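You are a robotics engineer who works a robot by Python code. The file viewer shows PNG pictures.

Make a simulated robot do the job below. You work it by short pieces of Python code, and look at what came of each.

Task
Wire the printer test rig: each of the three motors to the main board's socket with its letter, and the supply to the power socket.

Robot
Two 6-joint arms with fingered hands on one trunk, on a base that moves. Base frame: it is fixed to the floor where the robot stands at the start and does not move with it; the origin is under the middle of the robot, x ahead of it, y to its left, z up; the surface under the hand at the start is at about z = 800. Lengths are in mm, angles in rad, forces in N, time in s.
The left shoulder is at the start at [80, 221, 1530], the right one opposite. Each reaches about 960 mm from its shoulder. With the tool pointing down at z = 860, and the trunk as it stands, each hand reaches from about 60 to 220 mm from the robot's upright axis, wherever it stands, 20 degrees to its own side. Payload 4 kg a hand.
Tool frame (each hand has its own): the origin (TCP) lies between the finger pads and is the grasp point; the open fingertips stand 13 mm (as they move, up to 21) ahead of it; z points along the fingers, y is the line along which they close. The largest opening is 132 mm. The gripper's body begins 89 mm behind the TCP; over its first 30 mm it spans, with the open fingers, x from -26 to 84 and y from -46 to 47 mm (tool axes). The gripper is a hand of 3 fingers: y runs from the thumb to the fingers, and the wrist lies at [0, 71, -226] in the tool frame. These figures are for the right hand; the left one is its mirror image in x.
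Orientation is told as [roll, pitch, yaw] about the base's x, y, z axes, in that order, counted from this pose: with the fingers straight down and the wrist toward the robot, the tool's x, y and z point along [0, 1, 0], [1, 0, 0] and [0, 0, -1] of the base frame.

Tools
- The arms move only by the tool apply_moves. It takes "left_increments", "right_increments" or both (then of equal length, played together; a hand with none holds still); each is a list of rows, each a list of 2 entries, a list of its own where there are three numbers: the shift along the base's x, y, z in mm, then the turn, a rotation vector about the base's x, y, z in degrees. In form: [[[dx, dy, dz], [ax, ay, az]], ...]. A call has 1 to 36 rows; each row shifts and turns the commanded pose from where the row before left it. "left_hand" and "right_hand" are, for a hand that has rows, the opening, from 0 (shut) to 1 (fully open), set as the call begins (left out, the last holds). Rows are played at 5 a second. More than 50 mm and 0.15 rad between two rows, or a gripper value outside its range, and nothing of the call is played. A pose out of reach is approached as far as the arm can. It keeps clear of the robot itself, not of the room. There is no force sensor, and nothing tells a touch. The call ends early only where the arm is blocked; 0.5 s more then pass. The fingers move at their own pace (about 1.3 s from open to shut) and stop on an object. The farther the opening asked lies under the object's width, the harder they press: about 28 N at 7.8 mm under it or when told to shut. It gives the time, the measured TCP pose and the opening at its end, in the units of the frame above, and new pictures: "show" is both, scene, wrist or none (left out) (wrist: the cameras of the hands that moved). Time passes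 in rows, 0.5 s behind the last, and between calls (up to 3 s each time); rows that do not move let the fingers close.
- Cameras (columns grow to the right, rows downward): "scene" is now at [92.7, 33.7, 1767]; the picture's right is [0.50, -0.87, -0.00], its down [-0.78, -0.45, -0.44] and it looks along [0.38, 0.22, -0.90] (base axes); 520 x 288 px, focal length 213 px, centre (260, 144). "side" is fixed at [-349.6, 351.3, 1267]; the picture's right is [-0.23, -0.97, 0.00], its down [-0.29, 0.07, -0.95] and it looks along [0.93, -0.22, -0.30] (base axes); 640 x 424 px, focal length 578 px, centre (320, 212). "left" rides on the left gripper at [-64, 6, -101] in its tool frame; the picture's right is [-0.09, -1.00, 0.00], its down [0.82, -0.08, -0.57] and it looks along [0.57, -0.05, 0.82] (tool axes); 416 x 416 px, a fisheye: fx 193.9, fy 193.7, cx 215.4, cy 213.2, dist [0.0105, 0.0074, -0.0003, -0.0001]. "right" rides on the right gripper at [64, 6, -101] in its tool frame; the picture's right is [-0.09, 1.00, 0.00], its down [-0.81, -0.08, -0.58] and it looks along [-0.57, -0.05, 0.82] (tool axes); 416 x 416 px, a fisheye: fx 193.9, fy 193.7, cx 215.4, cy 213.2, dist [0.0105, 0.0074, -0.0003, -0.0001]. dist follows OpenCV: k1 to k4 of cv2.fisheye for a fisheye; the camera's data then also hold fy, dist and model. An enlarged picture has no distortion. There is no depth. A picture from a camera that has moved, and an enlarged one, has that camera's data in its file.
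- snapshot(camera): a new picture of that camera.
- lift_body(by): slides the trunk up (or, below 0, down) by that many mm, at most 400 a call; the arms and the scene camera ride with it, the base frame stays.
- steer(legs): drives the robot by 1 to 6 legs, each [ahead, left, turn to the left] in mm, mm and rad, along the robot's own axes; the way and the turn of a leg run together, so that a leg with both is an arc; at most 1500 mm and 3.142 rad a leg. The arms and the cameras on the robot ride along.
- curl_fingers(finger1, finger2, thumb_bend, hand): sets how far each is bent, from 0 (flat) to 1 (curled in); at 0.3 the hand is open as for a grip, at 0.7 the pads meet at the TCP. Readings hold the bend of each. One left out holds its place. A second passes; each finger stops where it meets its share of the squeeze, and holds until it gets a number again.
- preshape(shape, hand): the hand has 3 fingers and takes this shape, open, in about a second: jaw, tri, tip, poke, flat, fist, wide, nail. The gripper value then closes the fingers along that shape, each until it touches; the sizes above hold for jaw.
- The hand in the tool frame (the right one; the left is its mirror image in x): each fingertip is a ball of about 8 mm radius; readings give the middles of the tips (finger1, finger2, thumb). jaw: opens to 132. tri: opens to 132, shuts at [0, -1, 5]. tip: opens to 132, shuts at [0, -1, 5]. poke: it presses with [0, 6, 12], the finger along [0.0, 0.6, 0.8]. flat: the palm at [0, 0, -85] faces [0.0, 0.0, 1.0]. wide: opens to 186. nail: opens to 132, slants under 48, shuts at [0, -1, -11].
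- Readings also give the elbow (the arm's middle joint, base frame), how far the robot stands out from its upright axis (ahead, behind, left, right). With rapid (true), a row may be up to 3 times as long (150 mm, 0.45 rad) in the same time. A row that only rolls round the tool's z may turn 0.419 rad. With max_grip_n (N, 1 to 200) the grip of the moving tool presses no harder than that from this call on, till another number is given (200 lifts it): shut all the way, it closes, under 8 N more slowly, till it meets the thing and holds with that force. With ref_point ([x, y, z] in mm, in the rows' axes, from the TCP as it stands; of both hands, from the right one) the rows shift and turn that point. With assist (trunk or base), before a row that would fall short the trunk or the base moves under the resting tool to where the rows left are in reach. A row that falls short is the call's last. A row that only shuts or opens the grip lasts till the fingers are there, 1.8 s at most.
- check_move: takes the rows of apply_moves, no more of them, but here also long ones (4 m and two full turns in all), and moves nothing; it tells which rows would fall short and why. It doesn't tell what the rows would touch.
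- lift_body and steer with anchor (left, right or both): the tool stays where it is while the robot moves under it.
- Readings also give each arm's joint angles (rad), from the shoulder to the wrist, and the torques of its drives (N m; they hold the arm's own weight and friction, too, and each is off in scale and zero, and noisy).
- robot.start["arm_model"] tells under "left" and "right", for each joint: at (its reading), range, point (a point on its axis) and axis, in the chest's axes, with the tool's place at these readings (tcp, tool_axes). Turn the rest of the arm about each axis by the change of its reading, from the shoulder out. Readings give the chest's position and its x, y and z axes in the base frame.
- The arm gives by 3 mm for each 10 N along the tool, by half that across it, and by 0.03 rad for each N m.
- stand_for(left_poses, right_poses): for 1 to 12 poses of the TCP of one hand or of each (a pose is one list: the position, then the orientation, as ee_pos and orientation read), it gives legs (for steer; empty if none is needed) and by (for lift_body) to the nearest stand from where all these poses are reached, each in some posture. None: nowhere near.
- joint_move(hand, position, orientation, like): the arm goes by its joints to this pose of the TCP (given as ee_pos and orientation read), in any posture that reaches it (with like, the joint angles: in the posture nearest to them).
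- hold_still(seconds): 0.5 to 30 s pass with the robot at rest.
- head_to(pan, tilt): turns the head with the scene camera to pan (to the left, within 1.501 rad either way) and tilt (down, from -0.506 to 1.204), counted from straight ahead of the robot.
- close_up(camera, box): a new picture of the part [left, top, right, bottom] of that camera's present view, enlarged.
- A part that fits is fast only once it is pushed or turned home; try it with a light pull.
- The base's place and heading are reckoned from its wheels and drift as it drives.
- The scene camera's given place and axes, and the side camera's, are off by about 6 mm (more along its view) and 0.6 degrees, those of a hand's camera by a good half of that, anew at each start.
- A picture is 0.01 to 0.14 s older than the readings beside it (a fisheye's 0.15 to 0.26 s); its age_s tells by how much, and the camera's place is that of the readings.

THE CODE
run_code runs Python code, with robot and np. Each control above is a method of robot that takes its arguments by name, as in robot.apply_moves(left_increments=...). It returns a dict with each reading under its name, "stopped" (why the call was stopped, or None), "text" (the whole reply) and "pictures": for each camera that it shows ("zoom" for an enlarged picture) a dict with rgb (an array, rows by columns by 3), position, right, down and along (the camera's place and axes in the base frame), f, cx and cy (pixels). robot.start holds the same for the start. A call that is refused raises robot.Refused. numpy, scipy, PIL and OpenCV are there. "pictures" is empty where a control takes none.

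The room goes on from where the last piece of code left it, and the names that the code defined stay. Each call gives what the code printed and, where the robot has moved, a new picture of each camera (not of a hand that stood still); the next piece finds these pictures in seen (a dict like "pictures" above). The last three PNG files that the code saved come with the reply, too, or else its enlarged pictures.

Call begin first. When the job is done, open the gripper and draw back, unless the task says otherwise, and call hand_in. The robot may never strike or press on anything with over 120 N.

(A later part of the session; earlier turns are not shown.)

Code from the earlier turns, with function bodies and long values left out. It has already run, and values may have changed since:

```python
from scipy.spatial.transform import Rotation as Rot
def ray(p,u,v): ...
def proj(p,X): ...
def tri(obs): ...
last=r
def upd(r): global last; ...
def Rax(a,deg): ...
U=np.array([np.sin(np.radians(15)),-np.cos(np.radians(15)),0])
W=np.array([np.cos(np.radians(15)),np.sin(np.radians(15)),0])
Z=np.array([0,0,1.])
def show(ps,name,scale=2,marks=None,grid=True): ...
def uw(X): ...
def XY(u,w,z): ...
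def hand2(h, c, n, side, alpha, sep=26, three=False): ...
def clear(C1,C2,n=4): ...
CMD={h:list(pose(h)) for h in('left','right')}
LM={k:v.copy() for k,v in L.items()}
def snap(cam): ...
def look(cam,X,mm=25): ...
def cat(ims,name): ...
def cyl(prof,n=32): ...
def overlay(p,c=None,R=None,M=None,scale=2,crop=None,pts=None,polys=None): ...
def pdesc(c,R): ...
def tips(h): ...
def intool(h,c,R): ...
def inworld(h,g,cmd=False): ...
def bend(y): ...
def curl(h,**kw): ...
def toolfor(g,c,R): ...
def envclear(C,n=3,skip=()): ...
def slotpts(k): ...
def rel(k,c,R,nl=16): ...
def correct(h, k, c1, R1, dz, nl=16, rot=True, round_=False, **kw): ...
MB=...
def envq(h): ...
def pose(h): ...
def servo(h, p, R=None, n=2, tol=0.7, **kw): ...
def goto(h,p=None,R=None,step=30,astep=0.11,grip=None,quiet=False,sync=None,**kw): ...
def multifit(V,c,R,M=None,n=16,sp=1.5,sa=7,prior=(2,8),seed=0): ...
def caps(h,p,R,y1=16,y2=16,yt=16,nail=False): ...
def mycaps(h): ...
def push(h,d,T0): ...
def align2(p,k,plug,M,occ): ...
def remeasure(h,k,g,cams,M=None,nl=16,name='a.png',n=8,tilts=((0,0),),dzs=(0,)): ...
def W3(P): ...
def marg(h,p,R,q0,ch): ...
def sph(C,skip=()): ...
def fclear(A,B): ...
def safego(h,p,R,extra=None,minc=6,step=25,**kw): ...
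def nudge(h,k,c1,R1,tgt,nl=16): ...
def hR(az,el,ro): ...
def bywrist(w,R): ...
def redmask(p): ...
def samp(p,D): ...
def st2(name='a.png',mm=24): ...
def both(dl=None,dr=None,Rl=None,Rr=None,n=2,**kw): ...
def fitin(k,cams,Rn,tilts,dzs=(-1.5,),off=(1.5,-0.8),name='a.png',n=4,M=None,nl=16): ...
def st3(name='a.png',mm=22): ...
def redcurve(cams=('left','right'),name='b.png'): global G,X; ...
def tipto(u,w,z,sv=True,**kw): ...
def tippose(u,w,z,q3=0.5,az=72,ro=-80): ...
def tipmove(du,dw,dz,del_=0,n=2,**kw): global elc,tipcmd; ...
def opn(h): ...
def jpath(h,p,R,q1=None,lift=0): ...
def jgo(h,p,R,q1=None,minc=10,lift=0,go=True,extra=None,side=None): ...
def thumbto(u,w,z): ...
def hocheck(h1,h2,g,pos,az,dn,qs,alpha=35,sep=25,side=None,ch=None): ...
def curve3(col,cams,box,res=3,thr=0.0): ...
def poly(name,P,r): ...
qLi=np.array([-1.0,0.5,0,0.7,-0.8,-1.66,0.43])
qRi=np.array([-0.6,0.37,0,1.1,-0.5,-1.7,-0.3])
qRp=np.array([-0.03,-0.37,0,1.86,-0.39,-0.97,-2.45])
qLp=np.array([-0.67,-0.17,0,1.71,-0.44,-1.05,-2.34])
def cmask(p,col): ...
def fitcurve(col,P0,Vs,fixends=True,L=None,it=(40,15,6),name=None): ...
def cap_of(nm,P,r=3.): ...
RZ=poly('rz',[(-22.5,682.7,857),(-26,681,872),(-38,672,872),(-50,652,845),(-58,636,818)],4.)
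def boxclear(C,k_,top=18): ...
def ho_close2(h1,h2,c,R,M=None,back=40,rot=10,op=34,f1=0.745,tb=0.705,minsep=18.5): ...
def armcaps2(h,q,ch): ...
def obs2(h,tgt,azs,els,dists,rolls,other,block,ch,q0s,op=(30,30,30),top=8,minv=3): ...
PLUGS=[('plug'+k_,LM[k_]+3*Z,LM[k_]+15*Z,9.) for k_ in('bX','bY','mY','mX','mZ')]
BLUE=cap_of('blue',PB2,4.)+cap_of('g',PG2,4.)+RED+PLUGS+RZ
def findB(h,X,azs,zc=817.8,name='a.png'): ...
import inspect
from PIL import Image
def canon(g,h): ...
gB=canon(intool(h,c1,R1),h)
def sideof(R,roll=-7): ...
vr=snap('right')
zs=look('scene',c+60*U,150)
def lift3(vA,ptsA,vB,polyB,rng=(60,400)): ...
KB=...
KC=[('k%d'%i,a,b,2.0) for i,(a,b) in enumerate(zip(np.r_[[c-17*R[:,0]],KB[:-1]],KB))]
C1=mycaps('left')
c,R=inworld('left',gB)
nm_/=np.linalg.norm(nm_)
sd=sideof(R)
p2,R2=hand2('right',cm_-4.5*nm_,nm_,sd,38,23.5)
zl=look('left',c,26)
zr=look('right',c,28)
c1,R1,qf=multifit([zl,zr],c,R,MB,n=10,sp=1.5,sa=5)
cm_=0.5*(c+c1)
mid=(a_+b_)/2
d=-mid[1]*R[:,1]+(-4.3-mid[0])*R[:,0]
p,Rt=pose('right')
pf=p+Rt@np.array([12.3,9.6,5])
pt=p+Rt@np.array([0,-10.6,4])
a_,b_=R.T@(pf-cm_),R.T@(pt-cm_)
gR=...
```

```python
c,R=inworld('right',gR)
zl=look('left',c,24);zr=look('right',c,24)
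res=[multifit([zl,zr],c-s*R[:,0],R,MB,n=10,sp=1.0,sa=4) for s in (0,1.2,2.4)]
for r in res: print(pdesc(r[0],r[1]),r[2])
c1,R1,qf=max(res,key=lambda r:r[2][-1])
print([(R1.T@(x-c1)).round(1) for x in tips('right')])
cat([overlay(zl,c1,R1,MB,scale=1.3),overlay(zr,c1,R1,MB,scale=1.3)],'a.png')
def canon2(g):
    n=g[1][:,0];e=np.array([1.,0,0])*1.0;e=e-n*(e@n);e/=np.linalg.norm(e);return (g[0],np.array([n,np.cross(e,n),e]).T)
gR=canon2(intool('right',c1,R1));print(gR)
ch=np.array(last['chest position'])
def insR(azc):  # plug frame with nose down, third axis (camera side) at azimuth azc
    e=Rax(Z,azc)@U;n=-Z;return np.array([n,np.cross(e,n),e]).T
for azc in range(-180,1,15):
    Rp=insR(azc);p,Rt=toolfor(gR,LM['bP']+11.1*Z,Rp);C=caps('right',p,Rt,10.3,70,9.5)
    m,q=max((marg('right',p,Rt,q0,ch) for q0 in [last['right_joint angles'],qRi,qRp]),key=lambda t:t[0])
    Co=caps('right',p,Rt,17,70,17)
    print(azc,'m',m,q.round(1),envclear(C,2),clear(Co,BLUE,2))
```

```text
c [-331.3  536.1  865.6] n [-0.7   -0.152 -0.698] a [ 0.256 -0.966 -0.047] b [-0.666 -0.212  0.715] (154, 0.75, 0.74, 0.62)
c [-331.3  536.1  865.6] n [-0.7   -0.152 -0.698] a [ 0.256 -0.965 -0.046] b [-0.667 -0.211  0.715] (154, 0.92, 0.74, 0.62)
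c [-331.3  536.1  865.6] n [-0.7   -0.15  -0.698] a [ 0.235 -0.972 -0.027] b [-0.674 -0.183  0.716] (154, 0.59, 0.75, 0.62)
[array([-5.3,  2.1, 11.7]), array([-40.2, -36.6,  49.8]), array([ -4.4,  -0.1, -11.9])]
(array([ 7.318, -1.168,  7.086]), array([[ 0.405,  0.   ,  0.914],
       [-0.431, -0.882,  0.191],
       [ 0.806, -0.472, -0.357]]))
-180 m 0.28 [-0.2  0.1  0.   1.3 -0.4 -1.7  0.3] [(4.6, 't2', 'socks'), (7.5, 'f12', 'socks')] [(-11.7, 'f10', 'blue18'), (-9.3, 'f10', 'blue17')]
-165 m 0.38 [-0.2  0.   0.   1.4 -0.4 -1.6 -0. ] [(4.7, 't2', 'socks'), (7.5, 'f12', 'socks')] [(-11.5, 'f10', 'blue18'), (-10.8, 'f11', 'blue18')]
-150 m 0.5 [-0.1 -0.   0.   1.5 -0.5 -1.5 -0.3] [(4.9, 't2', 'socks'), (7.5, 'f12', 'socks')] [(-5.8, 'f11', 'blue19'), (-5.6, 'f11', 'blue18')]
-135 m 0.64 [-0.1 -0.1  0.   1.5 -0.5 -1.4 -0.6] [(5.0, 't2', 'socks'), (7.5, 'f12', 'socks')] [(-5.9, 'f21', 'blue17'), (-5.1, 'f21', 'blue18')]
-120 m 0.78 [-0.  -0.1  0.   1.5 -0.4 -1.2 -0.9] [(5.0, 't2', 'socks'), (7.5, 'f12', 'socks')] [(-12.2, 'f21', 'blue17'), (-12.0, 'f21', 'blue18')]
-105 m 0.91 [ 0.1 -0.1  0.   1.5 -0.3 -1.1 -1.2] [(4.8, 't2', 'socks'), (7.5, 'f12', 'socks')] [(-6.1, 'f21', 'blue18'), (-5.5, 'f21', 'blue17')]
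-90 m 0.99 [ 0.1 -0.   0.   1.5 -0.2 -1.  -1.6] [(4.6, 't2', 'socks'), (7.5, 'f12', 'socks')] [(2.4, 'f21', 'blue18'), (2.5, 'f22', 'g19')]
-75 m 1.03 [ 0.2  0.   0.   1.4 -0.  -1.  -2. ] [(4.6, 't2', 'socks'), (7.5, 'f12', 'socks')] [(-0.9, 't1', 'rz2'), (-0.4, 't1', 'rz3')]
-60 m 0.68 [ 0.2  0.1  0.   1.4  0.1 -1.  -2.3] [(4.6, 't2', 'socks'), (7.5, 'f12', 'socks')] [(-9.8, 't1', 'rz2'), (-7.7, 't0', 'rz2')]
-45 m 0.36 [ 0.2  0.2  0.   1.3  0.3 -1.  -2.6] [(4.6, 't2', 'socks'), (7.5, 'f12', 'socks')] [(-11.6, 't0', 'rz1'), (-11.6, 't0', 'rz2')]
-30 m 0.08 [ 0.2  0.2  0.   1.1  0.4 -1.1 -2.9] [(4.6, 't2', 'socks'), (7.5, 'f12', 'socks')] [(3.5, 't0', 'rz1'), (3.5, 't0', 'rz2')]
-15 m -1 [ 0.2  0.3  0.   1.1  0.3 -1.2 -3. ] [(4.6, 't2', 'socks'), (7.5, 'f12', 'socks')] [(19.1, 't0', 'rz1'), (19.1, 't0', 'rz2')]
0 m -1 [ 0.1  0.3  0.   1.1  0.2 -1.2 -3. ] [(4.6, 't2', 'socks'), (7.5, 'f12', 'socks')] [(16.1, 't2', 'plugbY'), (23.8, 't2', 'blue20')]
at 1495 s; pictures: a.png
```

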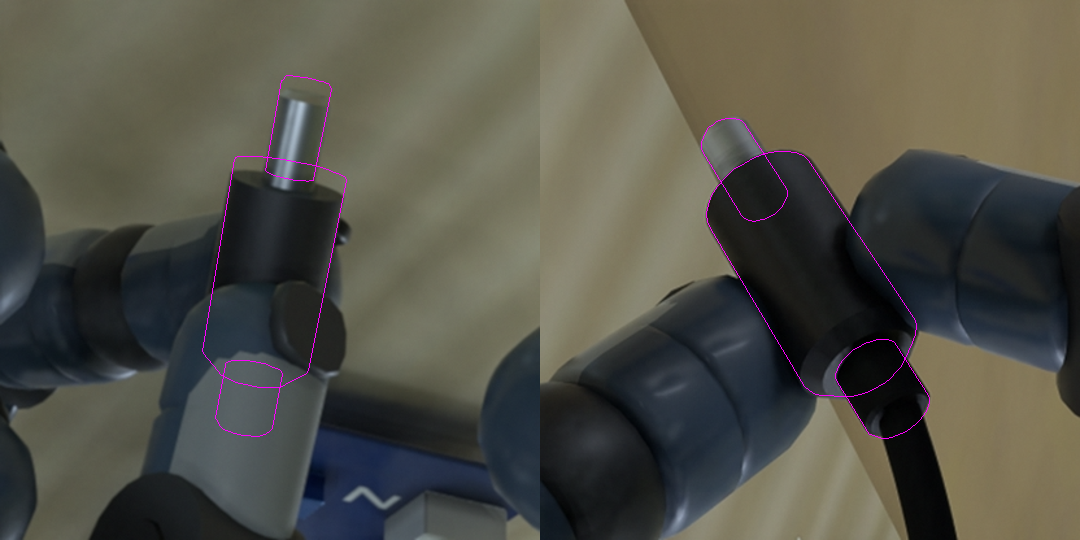

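```python
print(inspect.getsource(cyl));print(type(MB),len(MB),[np.array(m).shape if not isinstance(m,dict) else m.keys() for m in MB] if not isinstance(MB,dict) else MB.keys())
print([(n,uw(a).round(),r) for n,a,b,r in RZ])
print([(n,uw(a).round()) for n,a,b,r in BLUE if n.startswith('blue')][-7:])
for azc in (-95,-90,-85,-80,-75):
  for y2 in (30,45,70):
    Rp=insR(azc);p,Rt=toolfor(gR,LM['bP']+11.1*Z,Rp)
    o=[]
    for dz in (0,14):
        Co=caps('right',p+dz*Z,Rt,12,y2,12)
        o+=[clear([x for x in Co if x[0][0]=='t'],BLUE,1)[0],clear([x for x in Co if x[0][0]!='t'],BLUE,1)[0]]
    print(azc,y2,o)
```

```text
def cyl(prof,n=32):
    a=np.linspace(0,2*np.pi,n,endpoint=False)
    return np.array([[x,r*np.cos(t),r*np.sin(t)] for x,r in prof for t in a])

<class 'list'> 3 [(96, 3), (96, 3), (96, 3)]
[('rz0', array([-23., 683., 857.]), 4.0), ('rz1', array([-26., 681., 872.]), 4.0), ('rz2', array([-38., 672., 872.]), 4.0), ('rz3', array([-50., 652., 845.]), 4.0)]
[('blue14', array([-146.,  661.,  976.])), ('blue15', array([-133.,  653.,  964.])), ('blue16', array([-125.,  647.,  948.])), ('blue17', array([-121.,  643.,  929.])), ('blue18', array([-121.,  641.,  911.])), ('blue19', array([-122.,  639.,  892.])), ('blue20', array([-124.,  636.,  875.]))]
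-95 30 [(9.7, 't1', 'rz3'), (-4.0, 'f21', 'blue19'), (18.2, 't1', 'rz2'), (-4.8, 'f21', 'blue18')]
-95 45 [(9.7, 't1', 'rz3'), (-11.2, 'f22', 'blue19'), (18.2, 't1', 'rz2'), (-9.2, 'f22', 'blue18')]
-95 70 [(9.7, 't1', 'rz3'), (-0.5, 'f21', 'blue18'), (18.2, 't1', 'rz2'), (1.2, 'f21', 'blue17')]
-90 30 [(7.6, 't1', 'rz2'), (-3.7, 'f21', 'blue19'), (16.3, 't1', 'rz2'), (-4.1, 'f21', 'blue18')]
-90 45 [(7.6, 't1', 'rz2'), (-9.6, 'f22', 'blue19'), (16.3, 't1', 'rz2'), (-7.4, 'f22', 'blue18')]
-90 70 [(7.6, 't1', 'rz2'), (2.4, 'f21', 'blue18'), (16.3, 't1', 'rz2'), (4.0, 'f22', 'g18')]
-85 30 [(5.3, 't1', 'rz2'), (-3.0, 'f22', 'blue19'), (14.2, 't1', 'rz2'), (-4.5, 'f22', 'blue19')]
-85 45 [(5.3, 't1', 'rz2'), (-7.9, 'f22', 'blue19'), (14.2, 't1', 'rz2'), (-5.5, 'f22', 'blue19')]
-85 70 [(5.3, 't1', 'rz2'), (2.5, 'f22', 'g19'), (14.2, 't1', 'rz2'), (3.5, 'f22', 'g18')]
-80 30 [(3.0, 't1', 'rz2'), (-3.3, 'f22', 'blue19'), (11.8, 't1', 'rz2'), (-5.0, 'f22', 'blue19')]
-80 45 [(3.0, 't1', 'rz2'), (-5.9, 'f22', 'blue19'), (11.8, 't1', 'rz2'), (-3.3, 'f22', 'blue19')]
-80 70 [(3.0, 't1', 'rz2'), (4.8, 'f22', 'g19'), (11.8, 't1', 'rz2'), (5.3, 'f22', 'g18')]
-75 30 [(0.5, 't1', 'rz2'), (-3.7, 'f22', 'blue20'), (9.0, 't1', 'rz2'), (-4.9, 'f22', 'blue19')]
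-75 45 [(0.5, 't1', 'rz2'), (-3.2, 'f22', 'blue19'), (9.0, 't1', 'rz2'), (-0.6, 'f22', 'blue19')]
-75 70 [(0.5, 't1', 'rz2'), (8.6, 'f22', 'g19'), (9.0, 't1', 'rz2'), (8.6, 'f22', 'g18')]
at 1495 s; pictures: none, as the robot has not moved
```

```python
for m in MB: print(np.unique(m[:,0].round(2)),np.unique(np.hypot(m[:,1],m[:,2]).round(2)))
MB0=[m.copy() for m in MB]
MBx=[m.copy() for m in MB]
for m in MBx: m[m[:,0]>18,0]+=1.0
res=[multifit([zl,zr],c1-s*R1[:,0],R1,MBx,n=10,sp=0.7,sa=3) for s in (0.5,1.2,2.0)]
for r in res: print(pdesc(r[0],r[1]),r[2])
c2,R2_,qf=max(res,key=lambda r:r[2][-1])
cat([overlay(zl,c2,R2_,MBx,scale=1.3),overlay(zr,c2,R2_,MBx,scale=1.3)],'a.png')
for azc in (-85,-80,-75):
    Rp=insR(azc);p,Rt=toolfor(gR,LM['bP']+11.1*Z,Rp)
    print(azc,[(n,uw(a).round(),uw(b).round()) for n,a,b,r in caps('right',p,Rt,12,72,12) if n in('f21','f22','t1','f11')])
    for off in [(0,0,0),(0,0,14),(0,-10,20),(0,-25,25),(0,-45,30),(0,0,30),(0,0,50)]:
        Co=caps('right',p+off[0]*U+off[1]*W+off[2]*Z,Rt,12,74,12)
        print('   ',off,clear([x for x in Co if x[0][0]=='t'],BLUE,1)[0],clear([x for x in Co if x[0][0]!='t'],BLUE,2))
```

```text
[-11.1  -9.3  11.1] [3.8  5.75]
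[10.5 19.6 20.1] [2.1 2.5]
[-17.  -16.5 -10.5] [2.7 3.1]
c [-330.7  535.6  866.1] n [-0.706 -0.106 -0.7  ] a [ 0.189 -0.981 -0.042] b [-0.683 -0.162  0.713] (160, 0.79, 0.68, 0.6)
c [-330.7  535.6  866.1] n [-0.706 -0.106 -0.7  ] a [ 0.2   -0.978 -0.054] b [-0.679 -0.178  0.712] (159, 0.79, 0.65, 0.6)
c [-330.7  535.6  866.1] n [-0.706 -0.106 -0.7  ] a [ 0.188 -0.981 -0.041] b [-0.683 -0.161  0.713] (159, 0.79, 0.67, 0.6)
-85 [('f11', array([-100.,  602.,  899.]), array([-103.,  614.,  871.])), ('f21', array([-110.,  618.,  918.]), array([-136.,  624.,  901.])), ('f22', array([-136.,  624.,  901.]), array([-152.,  628.,  888.])), ('t1', array([-28., 637., 863.]), array([-60., 638., 855.]))]
    (0, 0, 0) (5.3, 't1', 'rz2') [(-0.4, 'f22', 'g18'), (-0.4, 'f22', 'g19')]
    (0, 0, 14) (14.2, 't1', 'rz2') [(0.4, 'f22', 'g18'), (0.9, 'f22', 'g17')]
    (0, -10, 20) (25.5, 't1', 'rz2') [(5.1, 'f22', 'g17'), (5.5, 'f22', 'g18')]
    (0, -25, 25) (39.2, 't2', 'blue19') [(16.9, 'f22', 'g17'), (17.8, 'f22', 'g16')]
    (0, -45, 30) (50.3, 't2', 'blue19') [(35.0, 'f22', 'g16'), (35.0, 'f22', 'g17')]
    (0, 0, 30) (24.4, 't1', 'rz2') [(1.7, 'f22', 'g17'), (2.7, 'f22', 'g16')]
    (0, 0, 50) (31.7, 't2', 'blue18') [(4.8, 'f22', 'g16'), (5.4, 'f22', 'g15')]
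-80 [('f11', array([-97., 601., 899.]), array([-101.,  613.,  871.])), ('f21', array([-109.,  617.,  918.]), array([-136.,  620.,  901.])), ('f22', array([-136.,  620.,  901.]), array([-151.,  623.,  888.])), ('t1', array([-29., 642., 863.]), array([-60., 640., 855.]))]
    (0, 0, 0) (3.0, 't1', 'rz2') [(2.9, 'f22', 'g18'), (2.9, 'f22', 'g19')]
    (0, 0, 14) (11.8, 't1', 'rz2') [(3.0, 'f22', 'g18'), (3.2, 'f22', 'g17')]
    (0, -10, 20) (23.2, 't1', 'rz2') [(9.6, 'f22', 'g17'), (10.0, 'f22', 'g18')]
    (0, -25, 25) (37.9, 't1', 'rz2') [(22.3, 'f22', 'g17'), (22.9, 'f22', 'g16')]
    (0, -45, 30) (49.1, 't2', 'blue19') [(40.6, 'f22', 'g16'), (40.6, 'f22', 'g17')]
    (0, 0, 30) (21.8, 't1', 'rz2') [(3.4, 'f22', 'g17'), (4.1, 'f22', 'g16')]
    (0, 0, 50) (30.9, 't2', 'blue18') [(5.8, 'f22', 'g16'), (6.4, 'f22', 'g15')]
-75 [('f11', array([-94., 600., 899.]), array([-99., 611., 871.])), ('f21', array([-107.,  615.,  918.]), array([-134.,  616.,  901.])), ('f22', array([-134.,  616.,  901.]), array([-150.,  617.,  888.])), ('t1', array([-30., 647., 863.]), array([-61., 643., 855.]))]
    (0, 0, 0) (0.5, 't1', 'rz2') [(7.6, 'f22', 'g18'), (7.6, 'f22', 'g19')]
    (0, 0, 14) (9.0, 't1', 'rz2') [(7.2, 'f22', 'g18'), (7.4, 'f22', 'g17')]
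    (0, -10, 20) (20.6, 't1', 'rz2') [(14.8, 'f22', 'g17'), (15.2, 'f22', 'g18')]
    (0, -25, 25) (35.5, 't1', 'rz2') [(27.8, 'f22', 'g17'), (28.3, 'f22', 'g16')]
    (0, -45, 30) (48.0, 't2', 'blue19') [(46.3, 'f22', 'g16'), (46.3, 'f22', 'g17')]
    (0, 0, 30) (18.8, 't0', 'rz1') [(7.1, 'f22', 'g17'), (7.5, 'f22', 'g16')]
    (0, 0, 50) (30.1, 't2', 'blue18') [(8.9, 'f22', 'g16'), (9.3, 'f22', 'g15')]
at 1495 s; pictures: a.png
```

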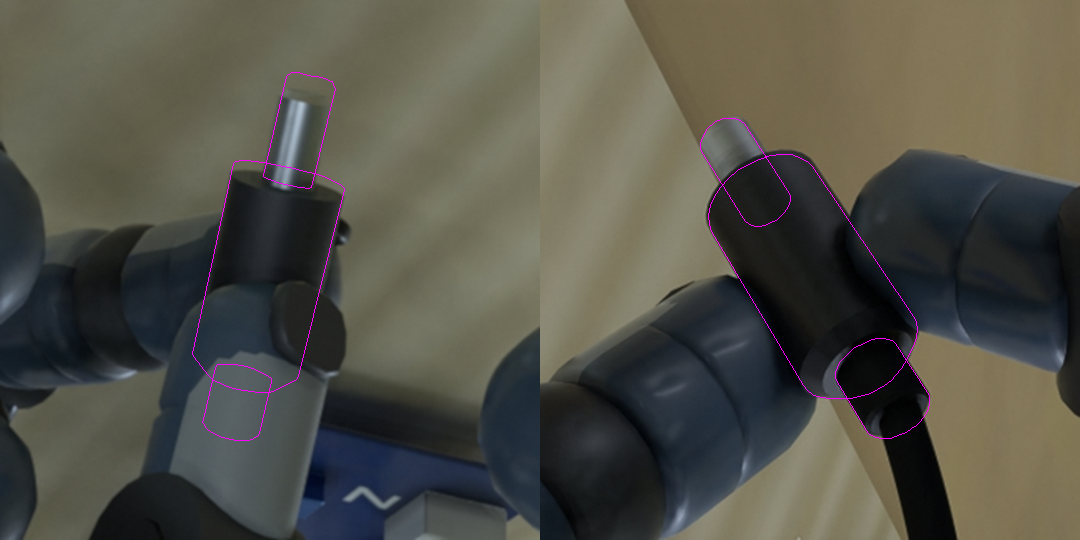

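```python
Rp=insR(-78);pI,RtI=toolfor(gR,LM['bP']+11.1*Z,Rp)
# left hand a bit away first
pl,Rl=CMD['left'];print(uw(pl))
c,R=inworld('right',gR)
p0,R0_=CMD['right']
Rm=Rot.from_rotvec(0.5*Rot.from_matrix(RtI@R0_.T).as_rotvec()).as_matrix()@R0_
print('turn',np.degrees(np.linalg.norm(Rot.from_matrix(RtI@R0_.T).as_rotvec())))
pm=XY(-225,540,895)
ok=safego('right',pm,Rm,step=14,astep=0.07)
if ok: ok=safego('right',pI-60*W+35*Z,RtI,step=14,astep=0.07)
print(ok,np.round(last['right_joint angles'],2),last['right_fingertips'])
c,R=inworld('right',gR);zr=look('right',c,24);c1,R1,qf=multifit([zr],c,R,MB,n=8,sp=1,sa=4);print(pdesc(c1,R1),qf,intool('right',c1,R1)[0].round(1))
zs=look('scene',XY(0,560,830),270)
cat([overlay(zr,c1,R1,MB,scale=1.2),Image.fromarray(zs['rgb']).resize((900,498))],'a.png')
```

```text
[-353.464  526.772  884.866]
turn 53.71920931005681
  clear 20.9 [18.5, 81.3]
  clear 47.3 [85.8, 54.0]
True [ 0.22 -0.18  0.    1.73 -0.03 -1.09 -1.94] [[12.6, 10.3, 4.0], [-12.1, 69.9, 5.0], [-0.5, -9.3, 1.2]]
c [-87.5 571.9 883.2] n [-0.016  0.025 -1.   ] a [ 0.971  0.241 -0.01 ] b [ 0.24  -0.97  -0.028] (109, 0.59, 0.69, 0.75) [ 8.5 -0.8  4.5]
at 1510 s; pictures: scene, right, side, a.png
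```

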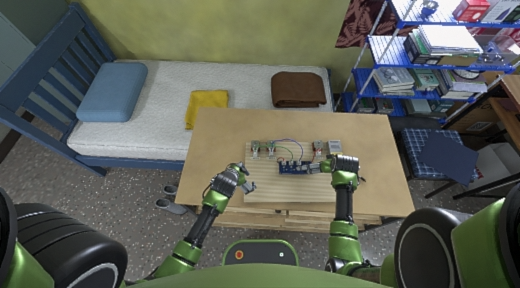

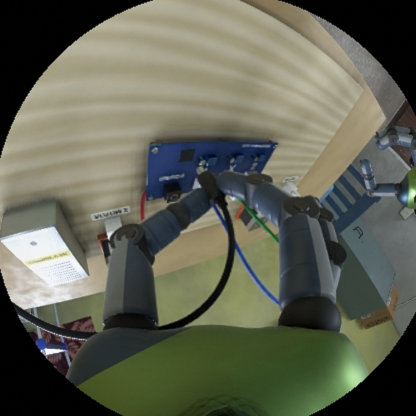

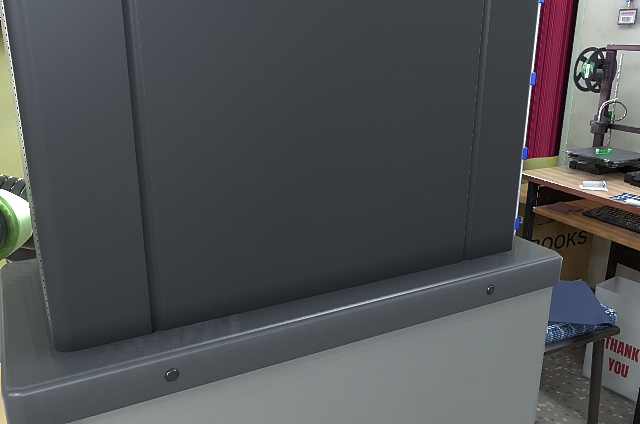

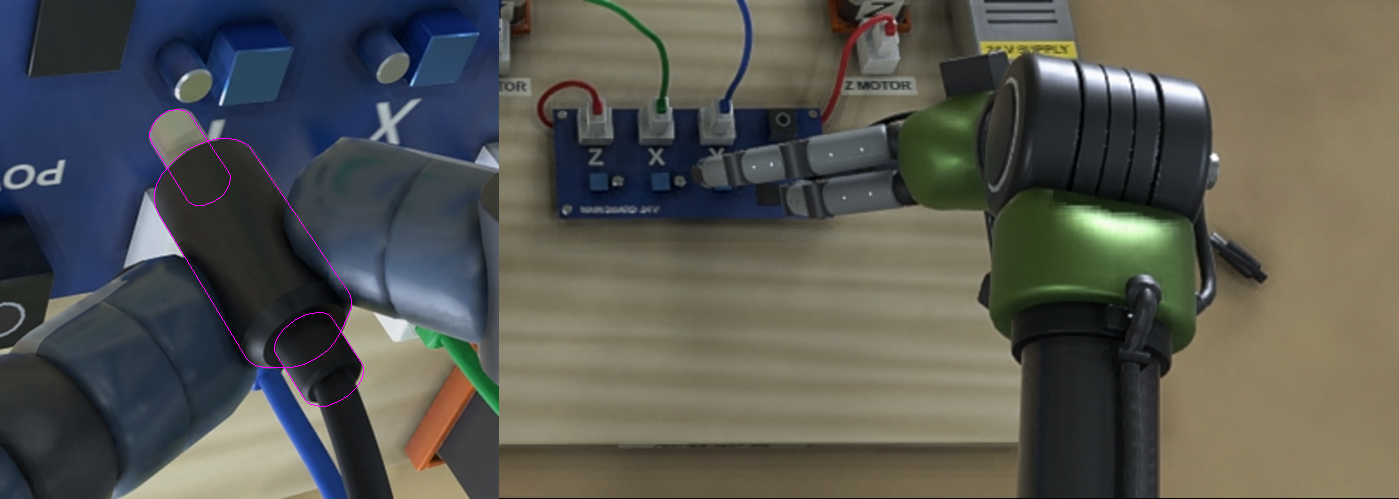

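```python
ch=np.array(last['chest position'])
m,qI=marg('right',pI,RtI,last['right_joint angles'],ch)
OT=caps('right',pI,RtI,12,72,12)+caps('right',pI+14*Z,RtI,12,72,12)+mycaps('right')+armcaps2('right',qI,ch)
BLOCK=caps('right',pI+10*Z,RtI,11,72,10)+caps('right',pI,RtI,11,72,10)+PLUGS
out=obs2('left',LM['bP']+3*Z,(-160,-150,-140,-130,-120),(12,18,25),(130,160,190),(-90,-45,0,45,90,135,180,-135),OT,BLOCK,ch,[last['left_joint angles'],qLp,qLi],op=(30,30,30))
print(np.round(last['left_joint angles'],1),last['left_shape'],last['left_fingertips'])
```

```text
[-0.4 -0.3  0.   1.8 -0.2 -0.7 -2.1] nail [[-11.4, 24.3, -11.0], [12.2, 25.2, -10.8], [0.0, -25.6, -11.9]]
at 1510 s; pictures: none, as the robot has not moved
```

```python
tgt=LM['bP']+3*Z;SBk=sph(BLOCK)
for el in (8,14,20,28):
    e=np.radians(el);print(el,[(az,round(fclear(sph([('r',tgt+14*(Rax(Z,az)@U*np.cos(e)+Z*np.sin(e)),tgt+200*(Rax(Z,az)@U*np.cos(e)+Z*np.sin(e)),0.)]),SBk))) for az in range(-170,-89,10)])
print([(n,uw(a).round(),uw(b).round()) for n,a,b,r in caps('right',pI,RtI,11,72,10)])
```

```text
8 [(-170, -2), (-160, 4), (-150, 4), (-140, 3), (-130, 3), (-120, 4), (-110, 4), (-100, 5), (-90, 7)]
14 [(-170, -2), (-160, 4), (-150, 3), (-140, 2), (-130, 2), (-120, 2), (-110, 3), (-100, 4), (-90, 5)]
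20 [(-170, -1), (-160, 3), (-150, 1), (-140, 1), (-130, 0), (-120, 1), (-110, 2), (-100, 3), (-90, 4)]
28 [(-170, 3), (-160, 1), (-150, 0), (-140, -1), (-130, -1), (-120, -1), (-110, 0), (-100, 1), (-90, 3)]
[('f10', array([-61., 594., 930.]), array([-96., 600., 899.])), ('f11', array([-96., 600., 899.]), array([-100.,  612.,  871.])), ('f12', array([-100.,  612.,  871.]), array([-96., 622., 852.])), ('f20', array([-65., 615., 940.]), array([-108.,  616.,  918.])), ('f21', array([-108.,  616.,  918.]), array([-135.,  618.,  901.])), ('f22', array([-135.,  618.,  901.]), array([-151.,  621.,  888.])), ('t0', array([-17., 627., 906.]), array([-29., 644., 863.])), ('t1', array([-29., 644., 863.]), array([-62., 641., 855.])), ('t2', array([-62., 641., 855.]), array([-81., 640., 848.])), ('palm', array([-10., 614., 938.]), array([-43., 599., 956.])), ('cam', array([-19., 575., 947.]), array([-21., 547., 919.])), ('wr', array([-20., 596., 973.]), array([ -24.,  552., 1069.]))]
at 1510 s; pictures: none, as the robot has not moved
```

```python
out=obs2('left',LM['bP']+2*Z,(-162,-155,-145),(10,14,18),(150,180,210),(-120,-90,-60,-30,0,30,60,90),OT,BLOCK,ch,[last['left_joint angles'],qLp,qLi],op=(25,25,26),minv=2,top=12)
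```

```text
((-145, 14, 210, 0), 1.05, 3, 13, 18, 13, 71) [-161.  580.  855.] [-0.8  0.1  0.   1.2 -0.9 -0.7 -1. ]
((-145, 18, 210, 30), 0.91, 2, 14, 13, 14, 71) [-161.  583.  861.] [-1.   0.1  0.   1.1 -1.5 -0.8 -0.8]
at 1510 s; pictures: none, as the robot has not moved
```

```python
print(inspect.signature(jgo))
pl,Rl=pose('left');C=caps('left',pl,Rl,74,74,75);print(envclear(C,1),clear(C,BLUE,1))
upd(robot.preshape(shape='jaw',hand='left'));curl('left',finger1=bend(20),finger2=bend(20),thumb_bend=bend(20))
pO,RO,qO=out[0][8],out[0][9],out[0][10]
d_=Rax(Z,-145)@U
print(jgo('left',pO+40*d_+15*Z,RO,qO,0,False))
```

```text
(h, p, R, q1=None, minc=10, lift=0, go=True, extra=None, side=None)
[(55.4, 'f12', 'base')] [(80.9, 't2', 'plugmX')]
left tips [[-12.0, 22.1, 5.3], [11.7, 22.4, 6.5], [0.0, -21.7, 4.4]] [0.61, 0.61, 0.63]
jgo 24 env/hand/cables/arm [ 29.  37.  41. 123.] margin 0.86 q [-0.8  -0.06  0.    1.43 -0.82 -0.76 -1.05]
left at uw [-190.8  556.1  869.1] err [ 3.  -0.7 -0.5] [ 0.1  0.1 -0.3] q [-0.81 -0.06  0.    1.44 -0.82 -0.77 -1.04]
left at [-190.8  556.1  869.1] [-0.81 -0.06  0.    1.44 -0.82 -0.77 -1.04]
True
at 1520 s; pictures: scene, left, side
```

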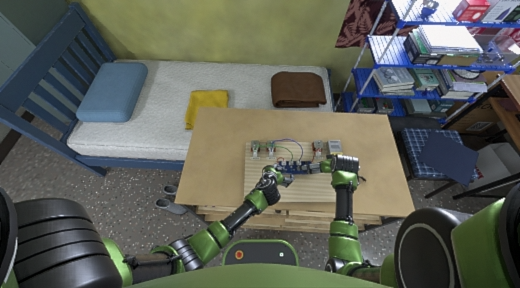

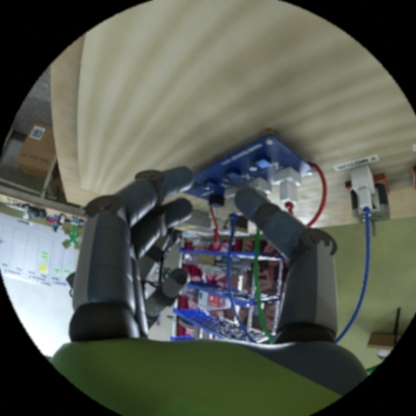

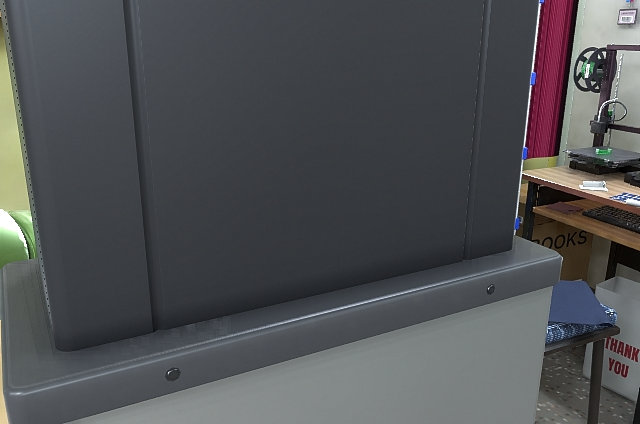

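```python
ok=safego('right',pI-22*W+26*Z,RtI,step=12)
if ok: ok=safego('left',pO+8*d_,RO,step=12)
if ok: ok=safego('right',pI+17*Z,RtI,step=6,minc=3)
print(ok)
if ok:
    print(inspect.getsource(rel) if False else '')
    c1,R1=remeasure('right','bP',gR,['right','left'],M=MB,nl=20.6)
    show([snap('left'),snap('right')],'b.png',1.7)
```

```text
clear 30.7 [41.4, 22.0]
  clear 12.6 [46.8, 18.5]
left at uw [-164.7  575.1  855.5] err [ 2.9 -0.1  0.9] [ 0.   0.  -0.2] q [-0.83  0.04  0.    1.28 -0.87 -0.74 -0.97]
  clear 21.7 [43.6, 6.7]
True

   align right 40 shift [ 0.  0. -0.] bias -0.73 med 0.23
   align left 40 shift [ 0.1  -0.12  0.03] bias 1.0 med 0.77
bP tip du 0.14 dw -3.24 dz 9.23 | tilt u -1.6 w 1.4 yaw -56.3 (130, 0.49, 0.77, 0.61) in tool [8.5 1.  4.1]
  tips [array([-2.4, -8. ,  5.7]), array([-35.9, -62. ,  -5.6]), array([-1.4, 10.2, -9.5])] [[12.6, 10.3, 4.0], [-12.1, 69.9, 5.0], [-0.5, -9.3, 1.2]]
at 1526 s; pictures: scene, right, left, side, a.png, b.png
```

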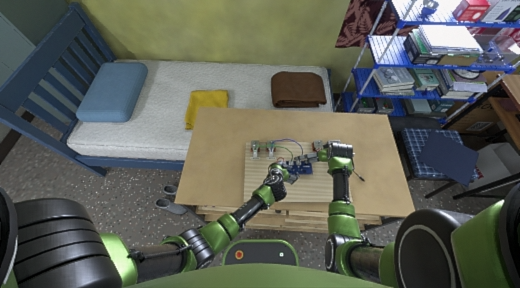

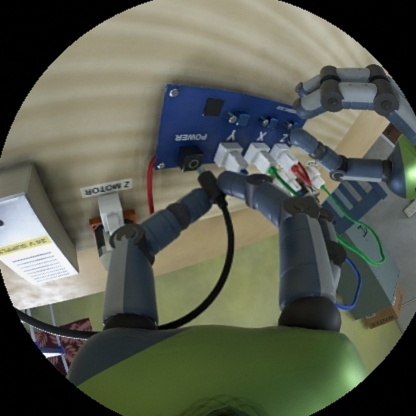

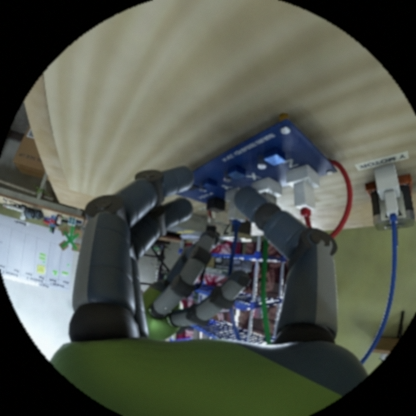

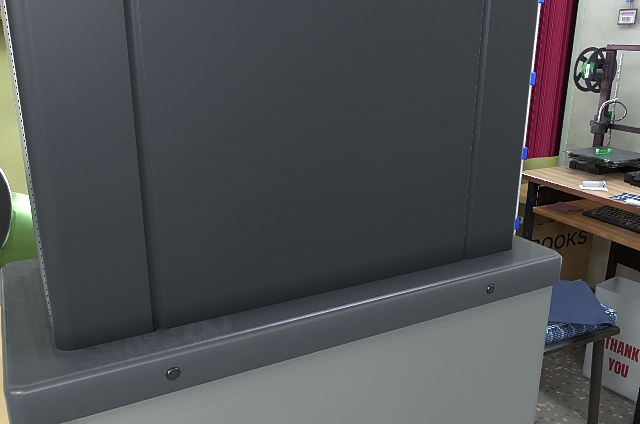

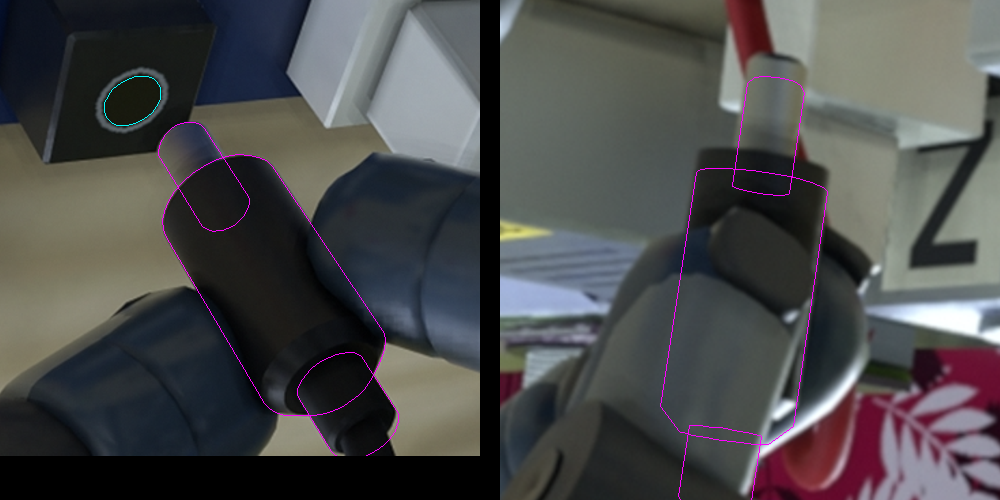

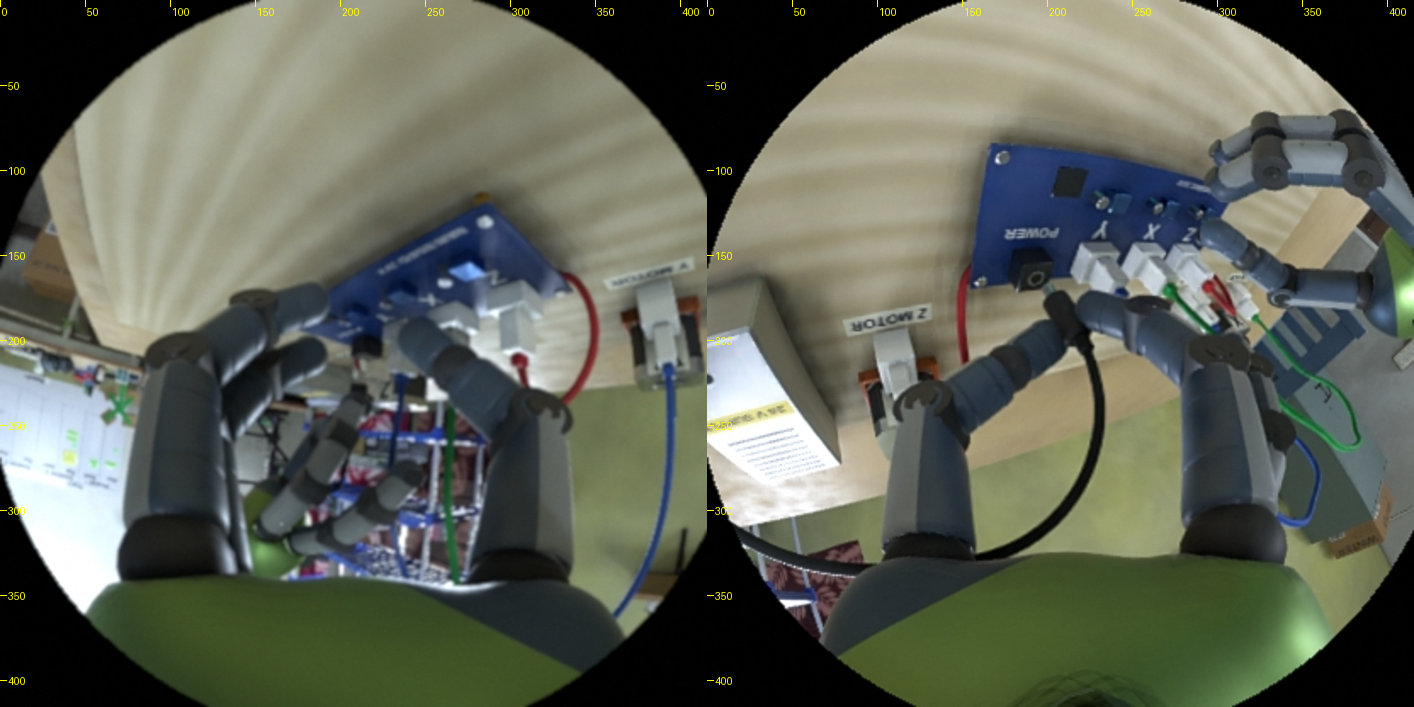

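```python
def rem2(h,k,g,cams,name='a.png',shifts=(-3,-1.5,0,1.5,3),nl=20.6,al=True,mm=24):
    c,R=inworld(h,g);occ=mycaps('left')+mycaps('right')
    V=[look(cam,(c+LM[k])/2,mm) for cam in cams]
    if al: V=[align2(v,k,(c,R),MB,occ) for v in V]
    d=c-V[0]['position'];d/=np.linalg.norm(d)
    res=[multifit(V,c+s*d,R,MB,n=8,sp=0.8,sa=3) for s in shifts]
    for r in res: print('  ',rel(k,r[0],r[1],nl),r[2])
    c1,R1,qf=max(res,key=lambda r:r[2][-1]*r[2][0]**.3)
    print(k,rel(k,c1,R1,nl),qf,'in tool',intool(h,c1,R1)[0].round(1))
    cat([overlay(v,c1,R1,MB,scale=13/(v['f']/np.linalg.norm(c1-v['position'])),polys=[slotpts(k)[0]],crop=(LM[k]*0.6+0.4*c1,290)) for v in V],name)
    return c1,R1,V
c1,R1,V=rem2('right','bP',gR,['right','left'])
```

```text
align right 40 shift [-0.01  0.    0.  ] bias -0.7 med 0.2
   align left 40 shift [ 0.11 -0.1   0.1 ] bias 0.55 med 0.65
   tip du 0.14 dw -3.25 dz 9.22 | tilt u -1.5 w 1.4 yaw -56.3 (134, 0.49, 0.77, 0.62)
   tip du 0.14 dw -3.24 dz 9.21 | tilt u -1.5 w 1.4 yaw -56.2 (134, 0.51, 0.77, 0.62)
   tip du 0.85 dw -4.07 dz 7.63 | tilt u 1.9 w -2.8 yaw -55.4 (141, 0.8, 0.56, 0.59)
   tip du -1.84 dw -0.56 dz 6.26 | tilt u 0.2 w -0.5 yaw -55.4 (137, 1.23, 0.49, 0.57)
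   tip du -2.03 dw -0.31 dz 5.86 | tilt u 0.8 w -1.2 yaw -56.5 (145, 1.07, 0.55, 0.57)
bP tip du 0.14 dw -3.25 dz 9.22 | tilt u -1.5 w 1.4 yaw -56.3 (134, 0.49, 0.77, 0.62) in tool [8.5 1.  4.1]
at 1526 s; pictures: a.png
```

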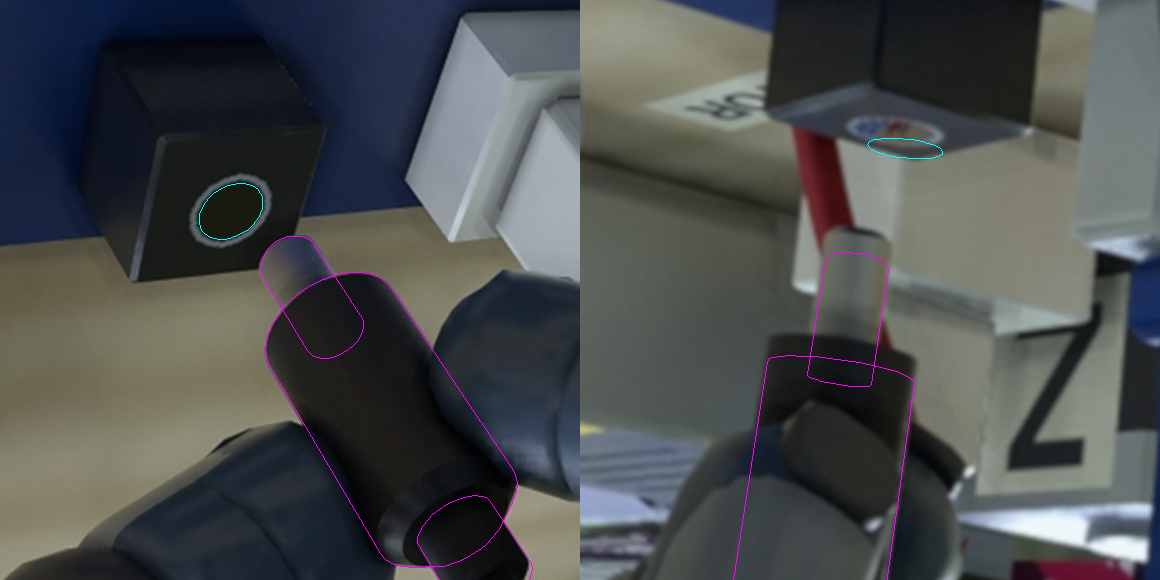

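```python
vL=V[1];raw=look('left',(c1+LM['bP'])/2,24)
OFFC={'left':(vL['position']-raw['position'])+(9/13)*vL['right']+(18/13)*vL['down']}
print(OFFC, vL['position']-raw['position'])
def rem3(h,k,g,cams,name='a.png',shifts=(-1,0,1),nl=20.6,mm=24):
    c,R=inworld(h,g);occ=mycaps('left')+mycaps('right');V=[]
    for cam in cams:
        v=look(cam,(c+LM[k])/2,mm)
        if cam in OFFC: v=dict(v);v['position']=v['position']+OFFC[cam]
        else: v=align2(v,k,(c,R),MB,occ)
        V.append(v)
    d=c-V[0]['position'];d/=np.linalg.norm(d)
    res=[multifit(V,c+s*d,R,MB,n=8,sp=0.8,sa=3) for s in shifts]
    for r in res: print('  ',rel(k,r[0],r[1],nl),r[2])
    c1,R1,qf=max(res,key=lambda r:r[2][-1]*r[2][0]**.3)
    print(k,rel(k,c1,R1,nl),qf,'in tool',intool(h,c1,R1)[0].round(1))
    cat([overlay(v,c1,R1,MB,scale=13/(v['f']/np.linalg.norm(c1-v['position'])),polys=[slotpts(k)[0]],crop=(LM[k]*0.6+0.4*c1,290)) for v in V],name)
    return c1,R1,V
g_=intool('right',c1,R1)
c1,R1,V=rem3('right','bP',g_,['right','left'])
```

```text
{'left': array([-0.487,  0.151, -1.617])} [-1.268 -0.29  -2.879]
   align right 40 shift [0. 0. 0.] bias -0.7 med 0.25
   tip du -0.25 dw -2.72 dz 8.66 | tilt u -1.3 w 1.1 yaw -56.2 (145, 0.5, 0.79, 0.74)
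   tip du -0.26 dw -2.71 dz 8.65 | tilt u -1.3 w 1.1 yaw -56.5 (147, 0.52, 0.82, 0.74)
   tip du -0.26 dw -2.71 dz 8.65 | tilt u -1.3 w 1.0 yaw -56.5 (148, 0.52, 0.81, 0.74)
bP tip du -0.26 dw -2.71 dz 8.65 | tilt u -1.3 w 1.0 yaw -56.5 (148, 0.52, 0.81, 0.74) in tool [8.  0.9 5. ]
at 1526 s; pictures: a.png
```

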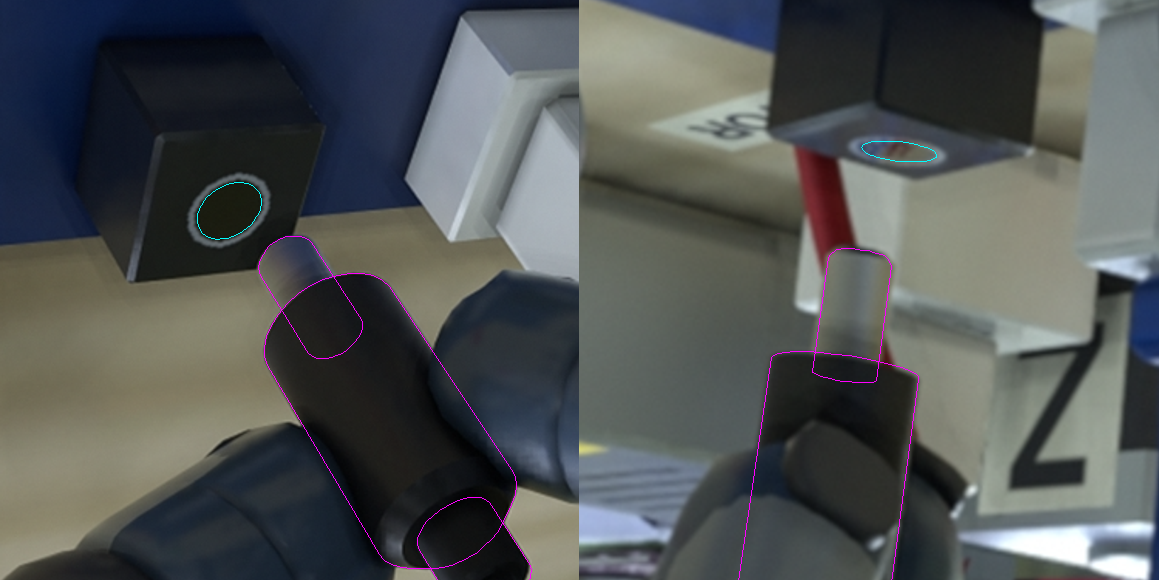

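```python
gR=intool('right',c1,R1)
correct('right','bP',c1,R1,2.5,nl=20.3,round_=True,step=3,sync=False)
c1,R1,V=rem3('right','bP',gR,['right','left'],nl=20.3)
print(clear(mycaps('right'),BLUE,3))
```

```text
align right 31 shift [0.   0.01 0.01] bias -0.52 med 0.28
   tip du -0.11 dw 0.13 dz 2.34 | tilt u -0.1 w 0.5 yaw -55.5 (150, 0.54, 0.76, 0.71)
   tip du -0.09 dw 0.10 dz 2.34 | tilt u 0.0 w 0.4 yaw -56.4 (148, 0.54, 0.73, 0.71)
   tip du -0.10 dw 0.11 dz 2.35 | tilt u -0.0 w 0.4 yaw -55.5 (149, 0.51, 0.74, 0.71)
bP tip du -0.11 dw 0.13 dz 2.34 | tilt u -0.1 w 0.5 yaw -55.5 (150, 0.54, 0.76, 0.71) in tool [ 8.4 -0.3  4.8]
[(3.9, 'f22', 'g18'), (5.1, 'f22', 'g19'), (7.1, 'f22', 'g17')]
at 1528 s; pictures: scene, right, side, a.png
```

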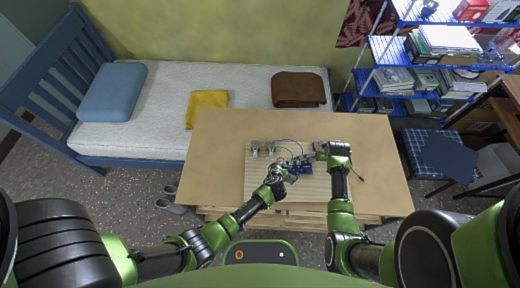

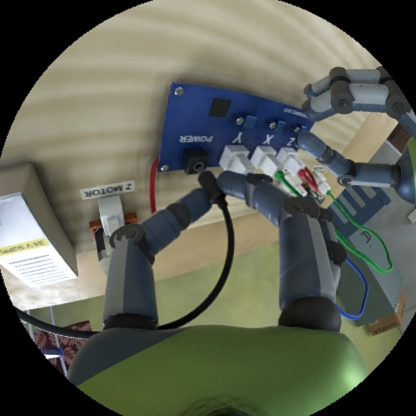

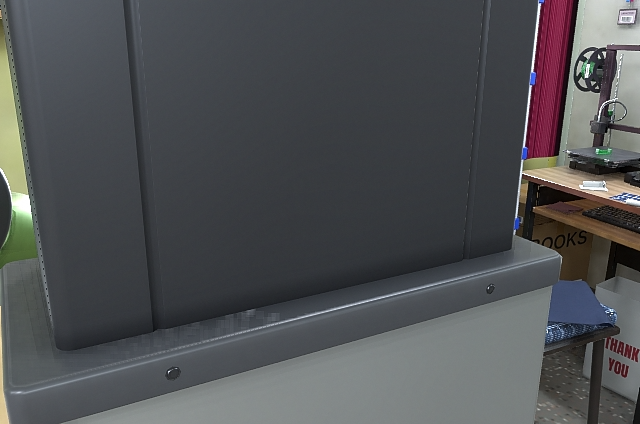

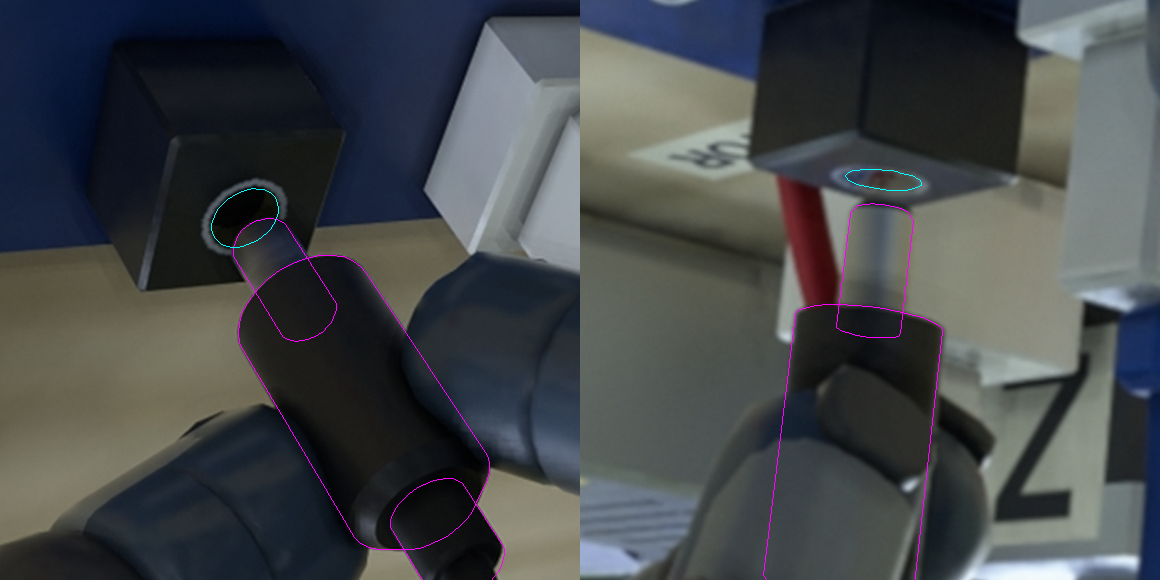

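```python
gR=intool('right',c1,R1);T0=envq('right');pS=pose('right')[0].copy()
push('right',1.6,T0)
e=pose('right')[0]-pS;print(uw(e).round(2))
if np.linalg.norm(e[:2])>0.45:
    c,R=inworld('right',gR);nudge('right','bP',c,R,(0,0,0.6),nl=20.3);e=pose('right')[0]-pS;print(uw(e).round(2))
push('right',1.8,T0);print(uw(pose('right')[0]-pS).round(2))
push('right',1.8,T0);print(uw(pose('right')[0]-pS).round(2))
c1,R1,V=rem3('right','bP',gR,['right','left'],nl=20.3)
```

```text
push 1.6 z 865.0 lag [ 1.2 -0.9  0.2] F -0.7 [12.6, 10.3, 4.0] [-0.5, -9.3, 1.2]
[ 1.85  0.35 -0.55]
[-0.21  0.51 -1.97]
  push 1.8 z 862.5 lag [ 0.5 -1.5  0.7] F 2.1 [11.3, 11.1, 4.1] [0.0, -9.3, 2.0]
[-0.62 -0.68 -3.01]
  push 1.8 z 862.7 lag [ 0.1 -0.2  2.6] F 4.4 [11.3, 11.1, 4.1] [-0.1, -9.3, 0.2]
[-1.04  0.63 -2.89]
   align right 23 shift [-0. -0.  0.] bias -1.15 med 0.21
   tip du -1.73 dw 0.13 dz -0.25 | tilt u 0.6 w 0.9 yaw -55.2 (155, 0.55, 0.74, 0.67)
   tip du -1.74 dw 0.14 dz -0.25 | tilt u 0.5 w 1.0 yaw -55.2 (155, 0.52, 0.75, 0.67)
   tip du -1.71 dw 0.04 dz -0.21 | tilt u 0.6 w 0.7 yaw -55.2 (154, 0.7, 0.68, 0.67)
bP tip du -1.73 dw 0.13 dz -0.25 | tilt u 0.6 w 0.9 yaw -55.2 (155, 0.55, 0.74, 0.67) in tool [8.8 0.8 4.8]
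at 1532 s; pictures: scene, right, side, a.png
```

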